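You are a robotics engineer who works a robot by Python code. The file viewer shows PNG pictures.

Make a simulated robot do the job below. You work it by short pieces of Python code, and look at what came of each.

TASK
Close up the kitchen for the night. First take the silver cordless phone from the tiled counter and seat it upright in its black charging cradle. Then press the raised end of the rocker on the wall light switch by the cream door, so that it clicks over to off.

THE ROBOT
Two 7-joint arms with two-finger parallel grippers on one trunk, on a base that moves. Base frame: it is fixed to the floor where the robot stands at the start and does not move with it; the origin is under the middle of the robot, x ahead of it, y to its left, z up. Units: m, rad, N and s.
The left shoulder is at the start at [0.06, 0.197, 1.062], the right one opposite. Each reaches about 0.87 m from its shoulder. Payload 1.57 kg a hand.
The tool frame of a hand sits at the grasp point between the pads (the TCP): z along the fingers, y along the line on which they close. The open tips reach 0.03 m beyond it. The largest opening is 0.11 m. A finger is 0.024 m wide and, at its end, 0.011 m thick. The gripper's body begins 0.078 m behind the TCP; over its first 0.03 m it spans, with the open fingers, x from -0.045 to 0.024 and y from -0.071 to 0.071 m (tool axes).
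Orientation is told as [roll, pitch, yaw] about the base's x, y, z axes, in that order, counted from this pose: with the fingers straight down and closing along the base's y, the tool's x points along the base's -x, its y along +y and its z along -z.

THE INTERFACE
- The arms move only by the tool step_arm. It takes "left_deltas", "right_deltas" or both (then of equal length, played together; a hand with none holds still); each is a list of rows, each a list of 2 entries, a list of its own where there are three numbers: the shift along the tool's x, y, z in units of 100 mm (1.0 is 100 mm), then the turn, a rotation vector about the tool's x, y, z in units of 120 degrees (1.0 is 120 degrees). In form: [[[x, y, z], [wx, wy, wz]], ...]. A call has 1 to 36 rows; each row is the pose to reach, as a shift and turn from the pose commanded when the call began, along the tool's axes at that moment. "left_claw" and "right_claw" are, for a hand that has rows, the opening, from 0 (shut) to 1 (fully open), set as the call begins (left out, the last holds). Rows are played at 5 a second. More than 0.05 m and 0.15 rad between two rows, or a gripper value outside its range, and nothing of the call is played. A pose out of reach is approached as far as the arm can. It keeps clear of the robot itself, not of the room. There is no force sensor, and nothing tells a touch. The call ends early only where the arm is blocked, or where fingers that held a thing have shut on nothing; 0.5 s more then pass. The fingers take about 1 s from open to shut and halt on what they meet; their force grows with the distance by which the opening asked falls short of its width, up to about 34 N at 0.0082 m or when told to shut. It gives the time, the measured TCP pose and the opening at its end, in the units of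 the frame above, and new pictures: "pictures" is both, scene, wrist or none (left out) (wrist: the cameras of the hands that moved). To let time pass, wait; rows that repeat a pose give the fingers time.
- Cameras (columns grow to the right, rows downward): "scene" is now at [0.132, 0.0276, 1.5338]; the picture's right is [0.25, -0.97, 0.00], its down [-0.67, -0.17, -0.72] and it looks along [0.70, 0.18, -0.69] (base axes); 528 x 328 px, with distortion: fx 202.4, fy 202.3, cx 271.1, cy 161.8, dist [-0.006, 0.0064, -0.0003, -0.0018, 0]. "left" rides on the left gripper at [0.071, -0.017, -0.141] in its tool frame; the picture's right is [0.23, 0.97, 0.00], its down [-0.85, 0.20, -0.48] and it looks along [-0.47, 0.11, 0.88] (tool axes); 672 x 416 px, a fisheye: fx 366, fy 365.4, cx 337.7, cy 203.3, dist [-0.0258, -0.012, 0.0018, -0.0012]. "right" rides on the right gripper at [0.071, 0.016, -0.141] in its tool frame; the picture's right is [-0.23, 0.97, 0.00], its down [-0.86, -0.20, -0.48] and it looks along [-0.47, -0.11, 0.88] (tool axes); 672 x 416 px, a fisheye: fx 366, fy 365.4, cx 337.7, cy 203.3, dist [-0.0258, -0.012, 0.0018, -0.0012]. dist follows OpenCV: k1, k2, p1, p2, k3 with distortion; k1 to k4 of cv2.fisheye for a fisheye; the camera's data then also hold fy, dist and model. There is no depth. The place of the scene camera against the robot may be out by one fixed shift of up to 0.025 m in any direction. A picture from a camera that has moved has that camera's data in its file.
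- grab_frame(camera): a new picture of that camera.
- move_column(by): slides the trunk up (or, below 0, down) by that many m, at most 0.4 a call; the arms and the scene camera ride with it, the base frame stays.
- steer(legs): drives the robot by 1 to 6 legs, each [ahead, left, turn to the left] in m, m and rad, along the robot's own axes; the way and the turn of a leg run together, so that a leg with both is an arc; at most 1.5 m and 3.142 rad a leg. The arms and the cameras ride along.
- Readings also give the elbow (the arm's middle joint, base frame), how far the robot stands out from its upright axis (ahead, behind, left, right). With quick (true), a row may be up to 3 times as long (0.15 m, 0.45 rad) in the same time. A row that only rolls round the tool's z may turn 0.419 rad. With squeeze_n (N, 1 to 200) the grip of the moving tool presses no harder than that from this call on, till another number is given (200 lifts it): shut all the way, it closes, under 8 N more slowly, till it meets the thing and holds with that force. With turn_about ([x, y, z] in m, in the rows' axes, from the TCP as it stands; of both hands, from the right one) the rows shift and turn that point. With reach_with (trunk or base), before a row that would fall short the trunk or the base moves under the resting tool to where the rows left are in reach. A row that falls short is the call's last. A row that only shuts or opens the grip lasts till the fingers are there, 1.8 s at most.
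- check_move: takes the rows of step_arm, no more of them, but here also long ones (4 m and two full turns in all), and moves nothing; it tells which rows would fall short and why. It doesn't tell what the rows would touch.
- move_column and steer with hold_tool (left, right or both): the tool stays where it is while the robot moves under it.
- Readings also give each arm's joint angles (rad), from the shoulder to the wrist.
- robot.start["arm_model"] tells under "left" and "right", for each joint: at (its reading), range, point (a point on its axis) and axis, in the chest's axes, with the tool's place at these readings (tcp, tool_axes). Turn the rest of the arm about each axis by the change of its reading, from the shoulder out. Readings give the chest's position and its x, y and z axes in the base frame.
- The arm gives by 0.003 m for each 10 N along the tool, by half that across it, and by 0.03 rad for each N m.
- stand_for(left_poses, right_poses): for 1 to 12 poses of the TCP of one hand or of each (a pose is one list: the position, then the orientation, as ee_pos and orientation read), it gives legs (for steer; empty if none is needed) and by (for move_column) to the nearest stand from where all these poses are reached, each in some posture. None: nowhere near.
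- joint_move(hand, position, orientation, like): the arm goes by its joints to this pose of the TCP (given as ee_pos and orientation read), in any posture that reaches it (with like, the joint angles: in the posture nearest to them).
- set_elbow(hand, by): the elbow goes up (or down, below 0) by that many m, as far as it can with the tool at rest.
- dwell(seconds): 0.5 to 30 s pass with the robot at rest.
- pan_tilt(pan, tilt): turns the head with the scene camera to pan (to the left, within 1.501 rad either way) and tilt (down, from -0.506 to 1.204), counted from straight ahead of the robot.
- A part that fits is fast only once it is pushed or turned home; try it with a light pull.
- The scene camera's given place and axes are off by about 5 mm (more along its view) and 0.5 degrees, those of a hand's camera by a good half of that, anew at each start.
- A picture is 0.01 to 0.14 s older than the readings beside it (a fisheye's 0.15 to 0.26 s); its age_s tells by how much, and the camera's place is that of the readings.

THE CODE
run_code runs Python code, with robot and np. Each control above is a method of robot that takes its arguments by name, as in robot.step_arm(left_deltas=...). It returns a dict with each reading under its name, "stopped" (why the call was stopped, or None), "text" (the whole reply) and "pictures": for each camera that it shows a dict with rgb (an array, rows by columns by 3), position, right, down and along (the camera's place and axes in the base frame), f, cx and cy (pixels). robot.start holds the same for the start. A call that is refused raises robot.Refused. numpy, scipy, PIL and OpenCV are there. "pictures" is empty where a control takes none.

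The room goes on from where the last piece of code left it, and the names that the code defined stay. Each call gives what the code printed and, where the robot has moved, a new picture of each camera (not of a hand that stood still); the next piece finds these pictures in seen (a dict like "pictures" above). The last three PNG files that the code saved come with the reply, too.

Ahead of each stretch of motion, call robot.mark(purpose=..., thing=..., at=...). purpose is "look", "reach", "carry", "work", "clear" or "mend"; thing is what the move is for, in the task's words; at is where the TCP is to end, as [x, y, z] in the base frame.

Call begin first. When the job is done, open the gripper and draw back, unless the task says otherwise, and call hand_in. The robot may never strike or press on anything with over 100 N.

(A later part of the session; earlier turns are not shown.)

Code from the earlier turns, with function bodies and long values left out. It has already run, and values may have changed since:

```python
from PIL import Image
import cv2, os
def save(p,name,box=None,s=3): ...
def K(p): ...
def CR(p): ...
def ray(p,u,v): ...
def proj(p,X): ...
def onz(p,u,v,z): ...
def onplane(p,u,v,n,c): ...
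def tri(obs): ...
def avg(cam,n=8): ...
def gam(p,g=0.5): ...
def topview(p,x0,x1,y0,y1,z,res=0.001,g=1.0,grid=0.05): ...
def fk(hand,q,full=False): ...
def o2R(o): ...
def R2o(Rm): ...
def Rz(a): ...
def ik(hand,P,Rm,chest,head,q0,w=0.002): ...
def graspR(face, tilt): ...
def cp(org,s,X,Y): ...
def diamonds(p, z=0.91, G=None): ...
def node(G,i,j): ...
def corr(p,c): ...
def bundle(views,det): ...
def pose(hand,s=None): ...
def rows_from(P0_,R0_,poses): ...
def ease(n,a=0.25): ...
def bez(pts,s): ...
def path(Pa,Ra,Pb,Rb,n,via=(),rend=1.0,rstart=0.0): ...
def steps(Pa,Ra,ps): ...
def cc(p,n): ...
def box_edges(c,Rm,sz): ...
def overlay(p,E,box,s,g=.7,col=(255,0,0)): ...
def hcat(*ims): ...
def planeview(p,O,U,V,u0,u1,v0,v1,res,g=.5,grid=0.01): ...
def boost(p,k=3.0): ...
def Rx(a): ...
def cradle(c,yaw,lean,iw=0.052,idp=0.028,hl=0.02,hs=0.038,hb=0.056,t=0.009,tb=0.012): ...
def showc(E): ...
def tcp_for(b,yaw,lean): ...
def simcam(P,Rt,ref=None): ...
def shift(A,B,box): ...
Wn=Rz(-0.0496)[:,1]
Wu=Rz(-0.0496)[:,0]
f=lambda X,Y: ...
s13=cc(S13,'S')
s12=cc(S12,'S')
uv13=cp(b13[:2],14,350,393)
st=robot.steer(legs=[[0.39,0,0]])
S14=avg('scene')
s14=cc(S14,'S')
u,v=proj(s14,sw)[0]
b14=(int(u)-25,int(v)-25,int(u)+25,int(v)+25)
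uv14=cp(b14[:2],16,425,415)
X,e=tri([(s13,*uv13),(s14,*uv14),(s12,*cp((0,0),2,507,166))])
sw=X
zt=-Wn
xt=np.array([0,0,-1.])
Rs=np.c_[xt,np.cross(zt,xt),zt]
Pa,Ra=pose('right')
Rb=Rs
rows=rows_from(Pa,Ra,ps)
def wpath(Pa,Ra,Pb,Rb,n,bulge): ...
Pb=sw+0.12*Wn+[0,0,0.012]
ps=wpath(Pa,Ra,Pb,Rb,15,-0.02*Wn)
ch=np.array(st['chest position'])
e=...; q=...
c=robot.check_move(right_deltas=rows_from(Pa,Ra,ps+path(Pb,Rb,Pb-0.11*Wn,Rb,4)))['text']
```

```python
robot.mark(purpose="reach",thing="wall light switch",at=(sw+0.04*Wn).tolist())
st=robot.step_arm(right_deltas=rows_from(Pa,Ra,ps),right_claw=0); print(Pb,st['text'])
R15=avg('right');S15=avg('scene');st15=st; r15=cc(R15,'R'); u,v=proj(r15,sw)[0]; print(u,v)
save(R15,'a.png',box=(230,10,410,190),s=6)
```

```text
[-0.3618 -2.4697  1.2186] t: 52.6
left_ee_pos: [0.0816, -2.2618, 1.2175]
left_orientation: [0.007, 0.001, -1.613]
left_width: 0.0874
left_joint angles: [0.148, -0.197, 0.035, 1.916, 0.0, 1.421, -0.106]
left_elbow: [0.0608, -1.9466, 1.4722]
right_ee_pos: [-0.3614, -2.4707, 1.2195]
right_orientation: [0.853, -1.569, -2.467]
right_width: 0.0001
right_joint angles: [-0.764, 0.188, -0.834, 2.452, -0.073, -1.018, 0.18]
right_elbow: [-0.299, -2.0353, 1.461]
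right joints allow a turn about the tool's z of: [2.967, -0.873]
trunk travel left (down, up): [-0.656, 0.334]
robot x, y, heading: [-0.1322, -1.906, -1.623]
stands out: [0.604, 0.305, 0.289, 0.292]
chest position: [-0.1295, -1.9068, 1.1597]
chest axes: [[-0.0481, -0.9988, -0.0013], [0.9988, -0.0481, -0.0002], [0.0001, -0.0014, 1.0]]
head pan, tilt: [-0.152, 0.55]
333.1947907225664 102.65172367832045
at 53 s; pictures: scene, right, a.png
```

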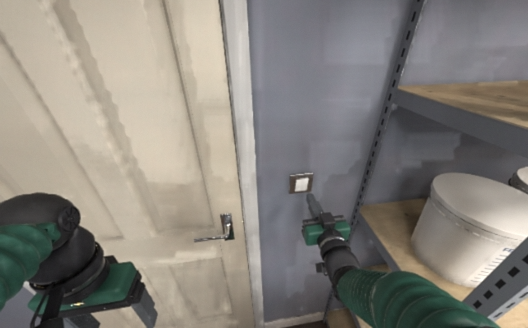

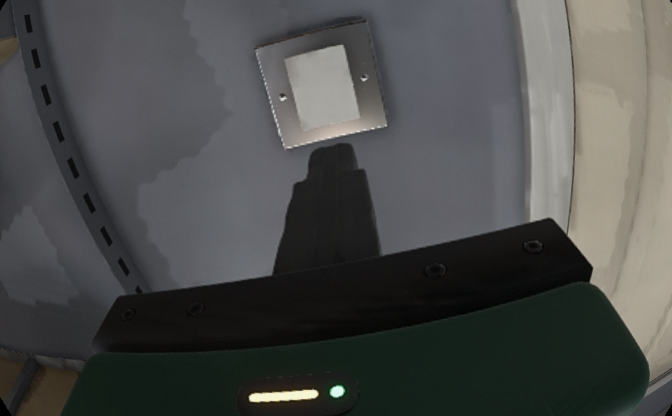

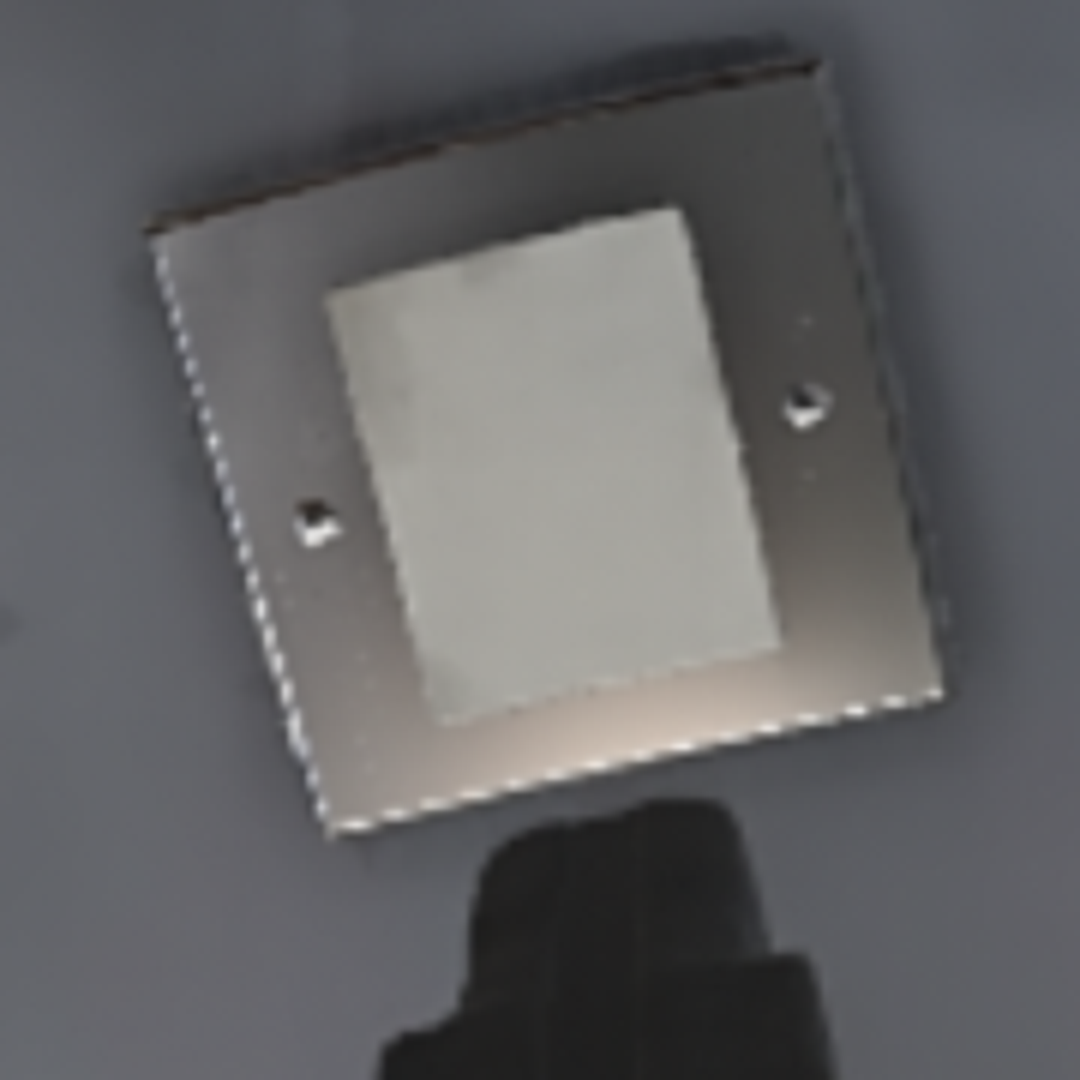

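```python
s15=cc(S15,'S'); o15=((230,10),6)
plR={'BR':(152,238),'BL':(818,76),'TL':(941,693),'TR':(330,832)}
plS={'BR':(577,520),'BL':(235,558),'TL':(248,272),'TR':(608,235)}
for k in plR: print(k,tri([(r15,*cp(*o15,*plR[k])),(s14,*cp(b14[:2],16,*plS[k]))]))
cen=np.mean([tri([(r15,*cp(*o15,*plR[k])),(s14,*cp(b14[:2],16,*plS[k]))])[0] for k in plR],0); print(cen)
loc=lambda X:np.array([(X-cen)@Wu,X[2]-cen[2]])*1000
for k in plR: print('plate',k,loc(onplane(r15,*cp(*o15,*plR[k]),Wn,Wn@cen)))
rk={'BR':(326,295),'BL':(682,203),'TL':(783,650),'TR':(438,728)}
for k in rk: print('rocker',k,loc(onplane(r15,*cp(*o15,*rk[k]),Wn,Wn@cen)))
for a in((317,522),(806,406)): print('screw',loc(onplane(r15,*cp(*o15,*a),Wn,Wn@cen)))
Image.fromarray(hcat(*[planeview(p,cen,-Wu,[0,0,1],-.06,.06,-.06,.06,0.00025,g=1) for p in(r15,s15,s13)])).save('a.png')
L15=avg('left'); save(gam(L15,.6),'b.png',box=(0,300,50,390),s=9); print(proj(cc(L15,'L'),cen))
Pa,Ra=pose('right'); Image.fromarray(overlay(boost(r15,2),box_edges(Pa,Ra,[.024,.022,.06]),(260,120,410,270),6)).save('c.png')
```

```text
BR (array([-0.4165, -2.6101,  1.1524]), array([0.0024, 0.0024]))
BL (array([-0.3309, -2.6121,  1.1538]), array([0., 0.]))
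TL (array([-0.3311, -2.6094,  1.2374]), array([0.0017, 0.0017]))
TR (array([-0.4144, -2.6058,  1.2373]), array([0.0033, 0.0033]))
[-0.3732 -2.6094  1.1952]
plate BR [-44.9025 -42.3383]
plate BL [ 42.2938 -41.4364]
plate TL [40.5788 43.366 ]
plate TR [-44.9828  43.3396]
rocker BR [-25.0631 -28.4139]
rocker BL [ 21.7896 -28.785 ]
rocker TL [21.053  32.8188]
rocker TR [-26.4454  32.565 ]
screw [-34.4037   0.7675]
screw [31.159   0.9904]
[[-11.1999 346.4476]]
at 53 s; pictures: a.png, b.png, c.png
```

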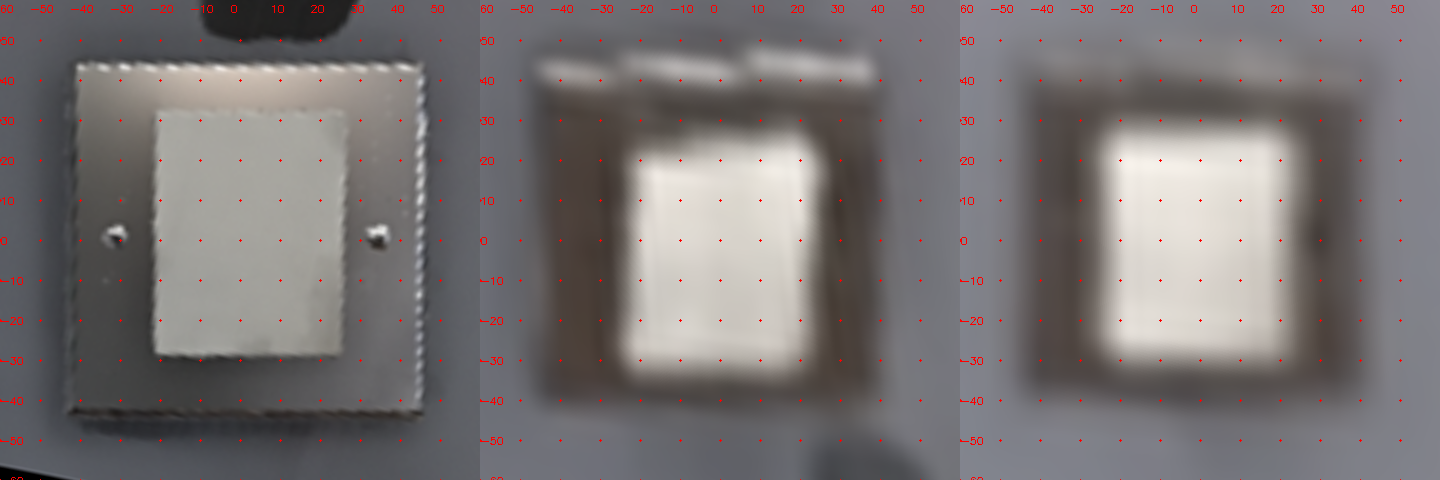

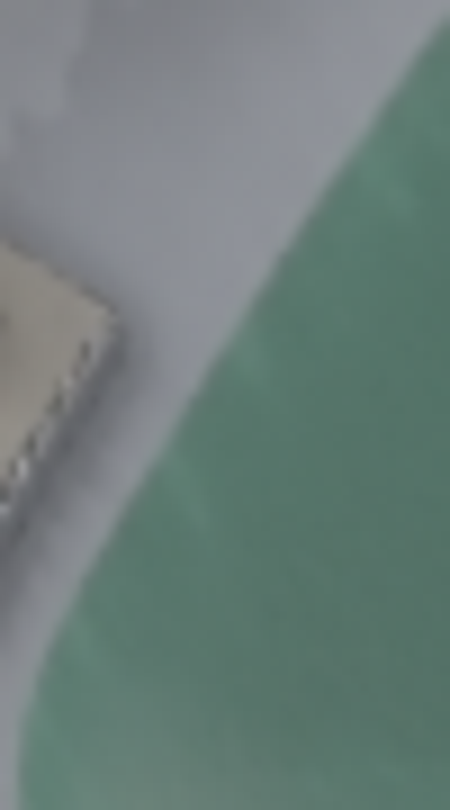

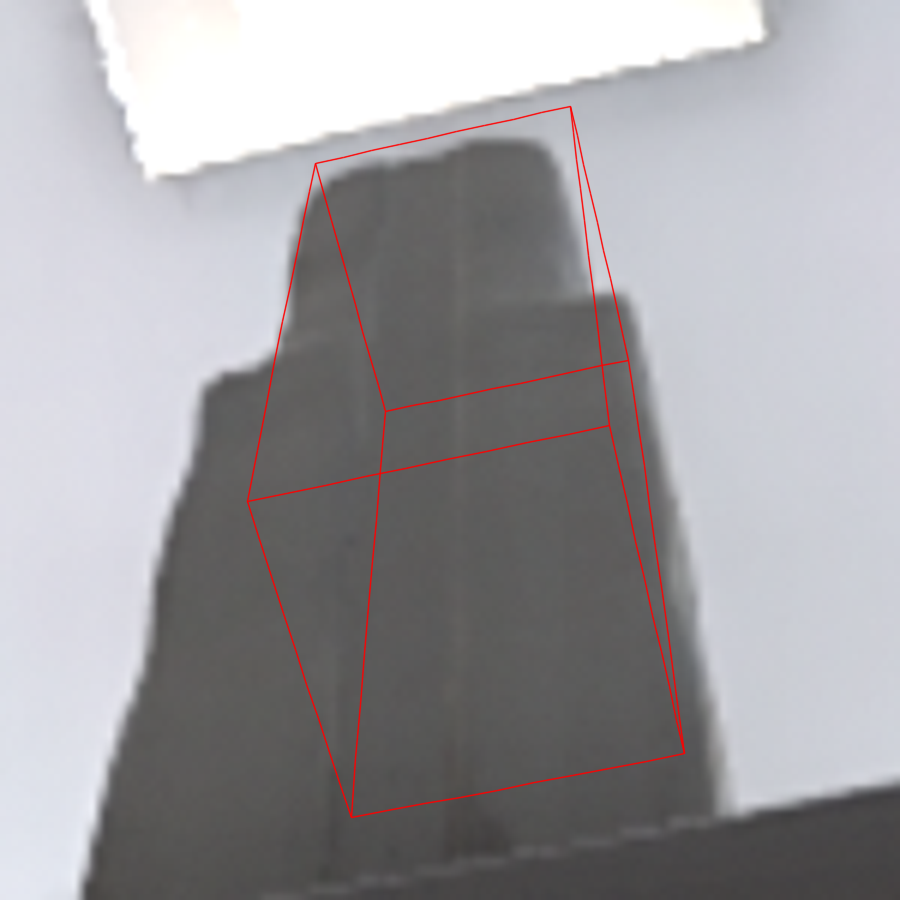

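```python
cen2=cen-0.0017*Wu+[0,0,0.0007]
Pcmd,Rcmd=Pb,Rb
Pb=cen2+[0,0,0.021]+Wn*(0.03+0.032)
st=robot.step_arm(right_deltas=rows_from(Pcmd,Rcmd,path(Pcmd,Rcmd,Pb,Rb,6))); print(Pb,st['stopped'],st['right_ee_pos'])
R16=avg('right');S16=avg('scene');st16=st; r16=cc(R16,'R')
Image.fromarray(hcat(*[planeview(p,cen2,-Wu,[0,0,1],-.06,.06,-.06,.06,0.00018,g=1) for p in(r15,r16)])).save('a.png')
def edge_u(p,u0,v,half=0.003):
    us=np.arange(u0-half,u0+half,0.00005); pr=0
    for dv in np.linspace(-.003,.003,13):
        uv=proj(p,cen2+us[:,None]*(-Wu)+np.array([0,0,v+dv])).astype(np.float32)
        pr=pr+cv2.remap(p['f32'][:,:,1].copy(),uv[None,:,0].copy(),uv[None,:,1].copy(),cv2.INTER_CUBIC)[0]
    g=np.abs(np.gradient(cv2.GaussianBlur(pr[None],(0,0),6)[0])); g=np.clip(g-0.4*g.max(),0,None); return (g*us).sum()/g.sum()
for p in(r15,r16):
    print([(v,round(1000*(edge_u(p,.024,v)-edge_u(p,-.0235,v)),2)) for v in(-.024,-.016,-.008,0,.008,.016,.024)])
```

```text
[-0.3719 -2.5473  1.2169] None [-0.3715, -2.5481, 1.2181]
[(-0.024, np.float64(46.81)), (-0.016, np.float64(47.0)), (-0.008, np.float64(46.88)), (0, np.float64(47.17)), (0.008, np.float64(47.28)), (0.016, np.float64(47.48)), (0.024, np.float64(47.66))]
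[(-0.024, np.float64(47.67)), (-0.016, np.float64(47.99)), (-0.008, np.float64(48.08)), (0, np.float64(47.65)), (0.008, np.float64(47.51)), (0.016, np.float64(48.92)), (0.024, np.float64(48.47))]
at 54 s; pictures: scene, right, a.png
```

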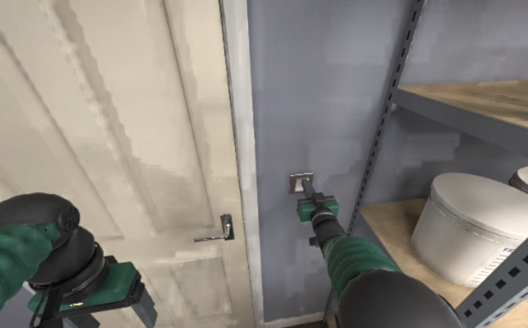

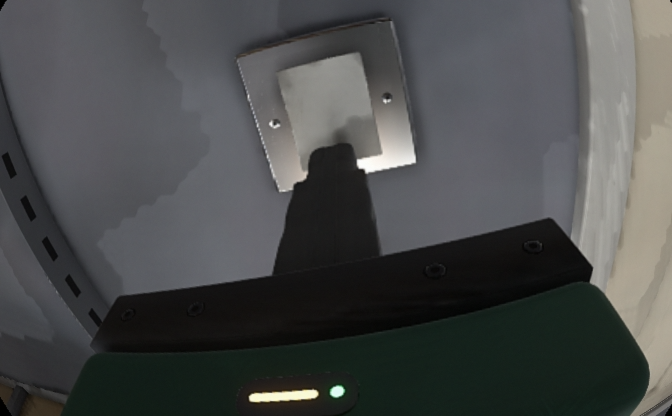

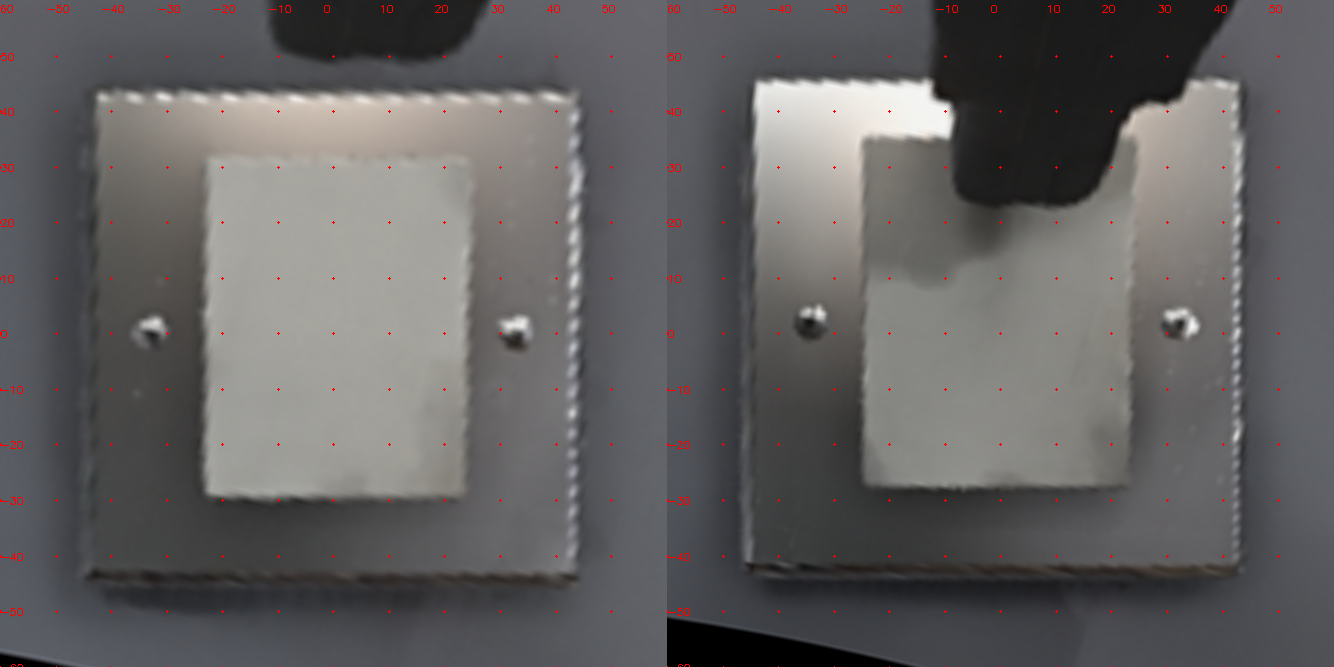

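```python
Pcmd,Rcmd=Pb,Rb
Pb=cen2+[0,0,0.0215]+Wn*(0.03+0.0055)
robot.mark(purpose="work",thing="raised end of the light switch rocker",at=Pb.tolist())
st=robot.step_arm(right_deltas=rows_from(Pcmd,Rcmd,path(Pcmd,Rcmd,Pb,Rb,6,via=[Pb+0.006*Wn]))); print(Pb,st['stopped'],st['right_ee_pos'],st['chest position'])
R17=avg('right');S17=avg('scene');st17=st; r17=cc(R17,'R')
Image.fromarray(hcat(*[planeview(p,cen2,-Wu,[0,0,1],-.06,.06,-.06,.06,0.00018,g=.8) for p in(r16,r17)])).save('a.png')
```

```text
[-0.3732 -2.5738  1.2174] None [-0.373, -2.5613, 1.2192] [-0.1291, -1.9023, 1.1595]
at 56 s; pictures: scene, right, left, a.png
```

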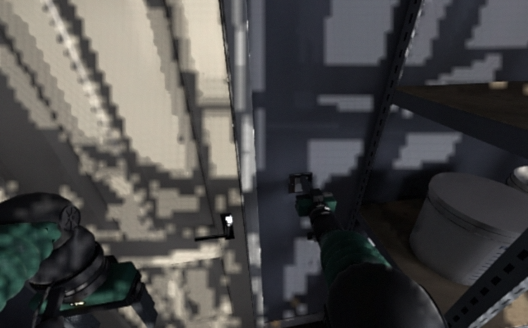

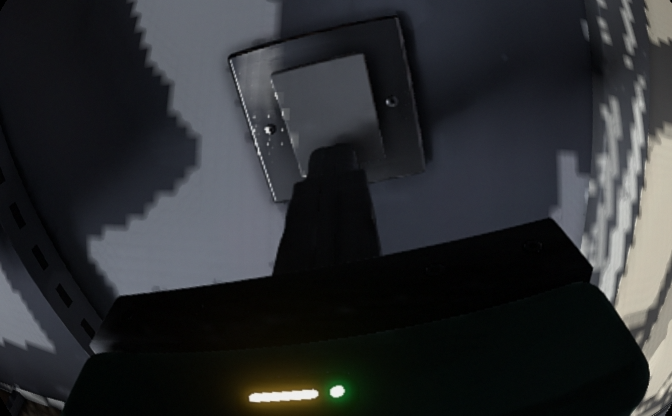

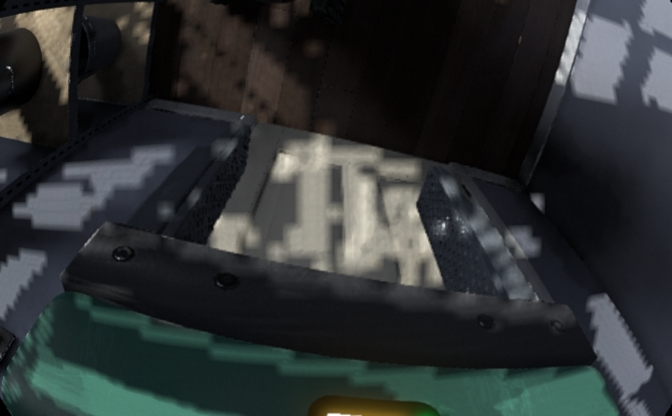

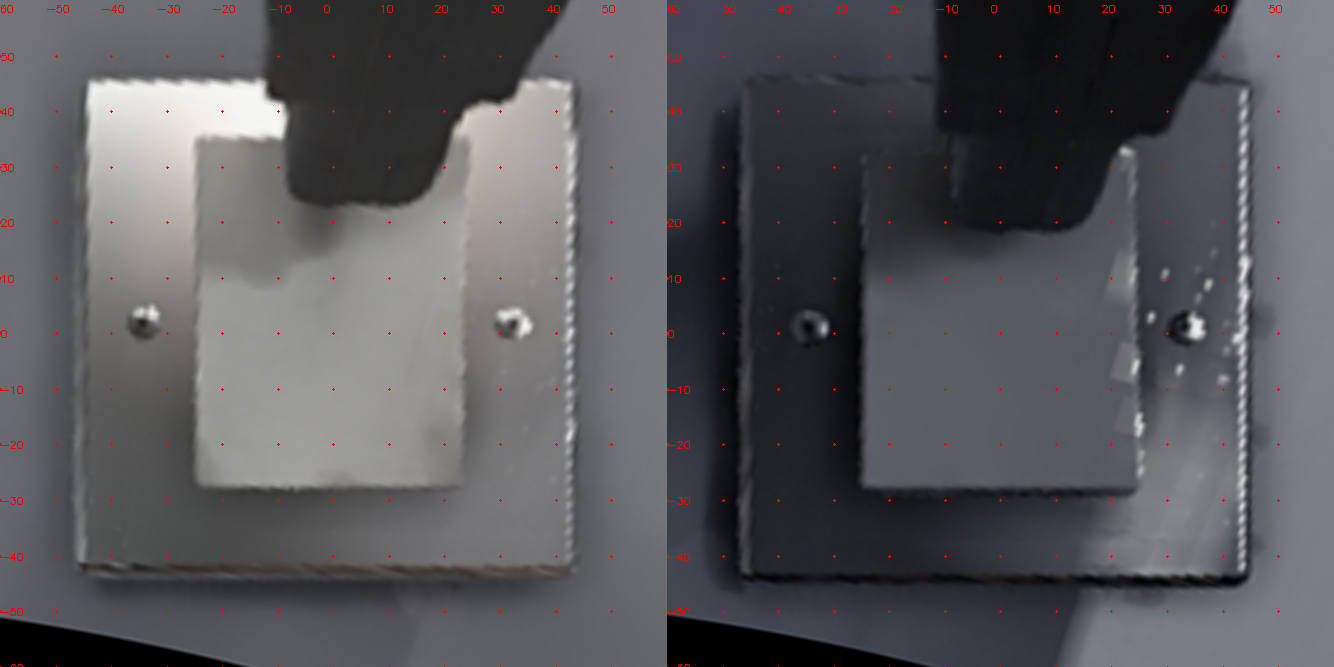

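```python
Pcmd,Rcmd=Pb,Rb
Pm=Pcmd+0.045*Wn; Pb=Pcmd+0.112*Wn
robot.mark(purpose="clear",thing="wall light switch",at=Pb.tolist())
st=robot.step_arm(right_deltas=rows_from(Pcmd,Rcmd,path(Pcmd,Rcmd,Pm,Rcmd,3))); print(st['stopped'],st['right_ee_pos'])
st=robot.step_arm(right_deltas=rows_from(Pm,Rcmd,path(Pm,Rcmd,Pb,Rcmd,5)),right_claw=1); print(st['text'])
R18=avg('right'); r18=cc(R18,'R')
Image.fromarray(hcat(*[planeview(p,cen2,-Wu,[0,0,1],-.06,.06,-.06,.06,0.00018,g=.8) for p in(r15,r18)])).save('a.png')
for p in(r15,r18):
    print([(v,float(round(1000*(edge_u(p,.024,v)-edge_u(p,-.0235,v)),2))) for v in(-.024,-.016,-.008,0,.008,.016,.024)])
```

```text
None [-0.3704, -2.5305, 1.2184]
t: 58.0
left_ee_pos: [0.0812, -2.2605, 1.2177]
left_orientation: [0.007, 0.0, -1.612]
left_width: 0.0874
left_joint angles: [0.148, -0.197, 0.035, 1.915, 0.0, 1.422, -0.106]
left_elbow: [0.0601, -1.9507, 1.473]
right_ee_pos: [-0.3675, -2.4612, 1.2184]
right_orientation: [-1.18, -1.571, -0.438]
right_width: 0.11
right_joint angles: [-0.705, 0.162, -0.787, 2.477, -0.087, -1.033, 0.159]
right_elbow: [-0.3031, -2.0319, 1.4642]
right joints allow a turn about the tool's z of: [2.793, -1.745]
trunk travel left (down, up): [-0.656, 0.334]
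robot x, y, heading: [-0.1322, -1.906, -1.623]
stands out: [0.597, 0.305, 0.289, 0.292]
chest position: [-0.1299, -1.9058, 1.1598]
chest axes: [[-0.0481, -0.9988, -0.001], [0.9988, -0.0481, 0.0], [0.0, -0.001, 1.0]]
head pan, tilt: [-0.152, 0.55]
[(-0.024, 46.81), (-0.016, 47.0), (-0.008, 46.88), (0, 47.17), (0.008, 47.28), (0.016, 47.48), (0.024, 47.66)]
[(-0.024, 48.19), (-0.016, 48.07), (-0.008, 47.78), (0, 47.66), (0.008, 47.57), (0.016, 47.49), (0.024, 47.35)]
at 58 s; pictures: scene, right, left, a.png
```

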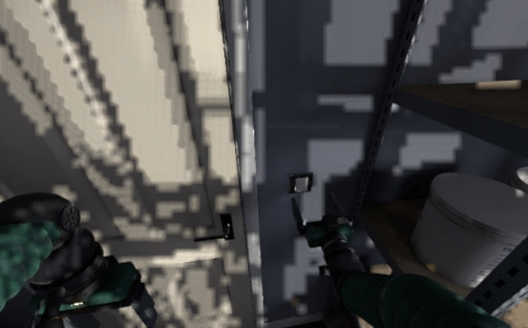

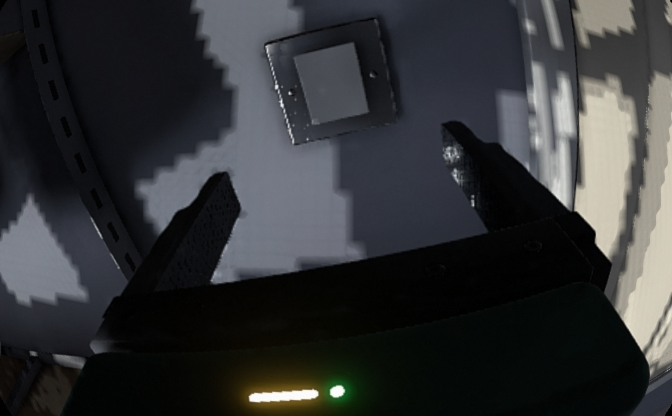

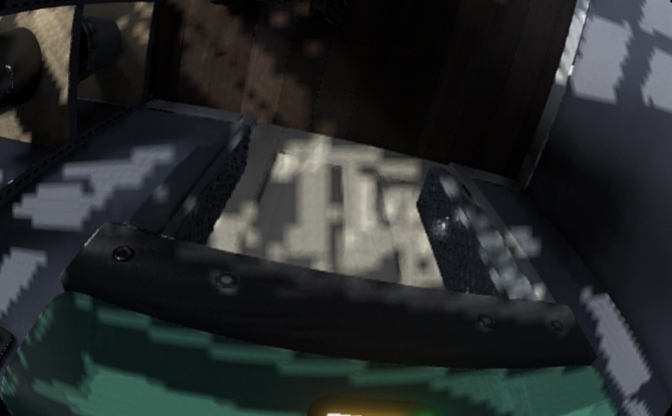

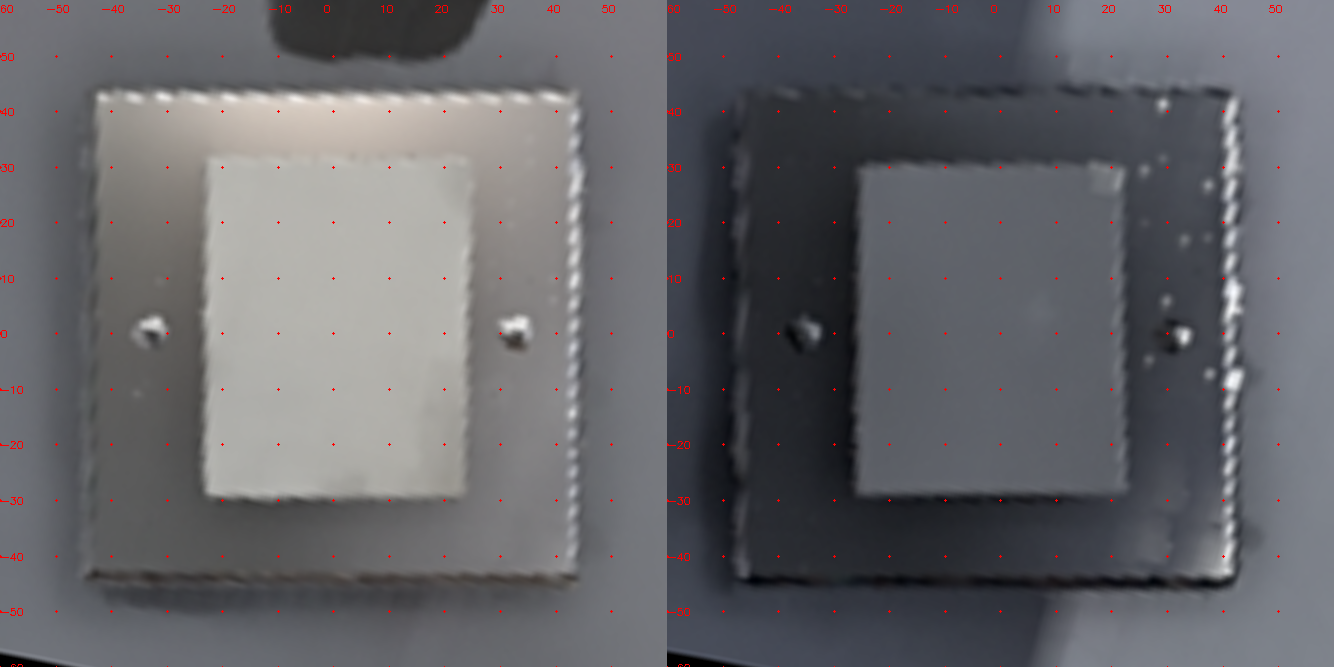

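Request:
hand_in()

```text
Handed in.
```

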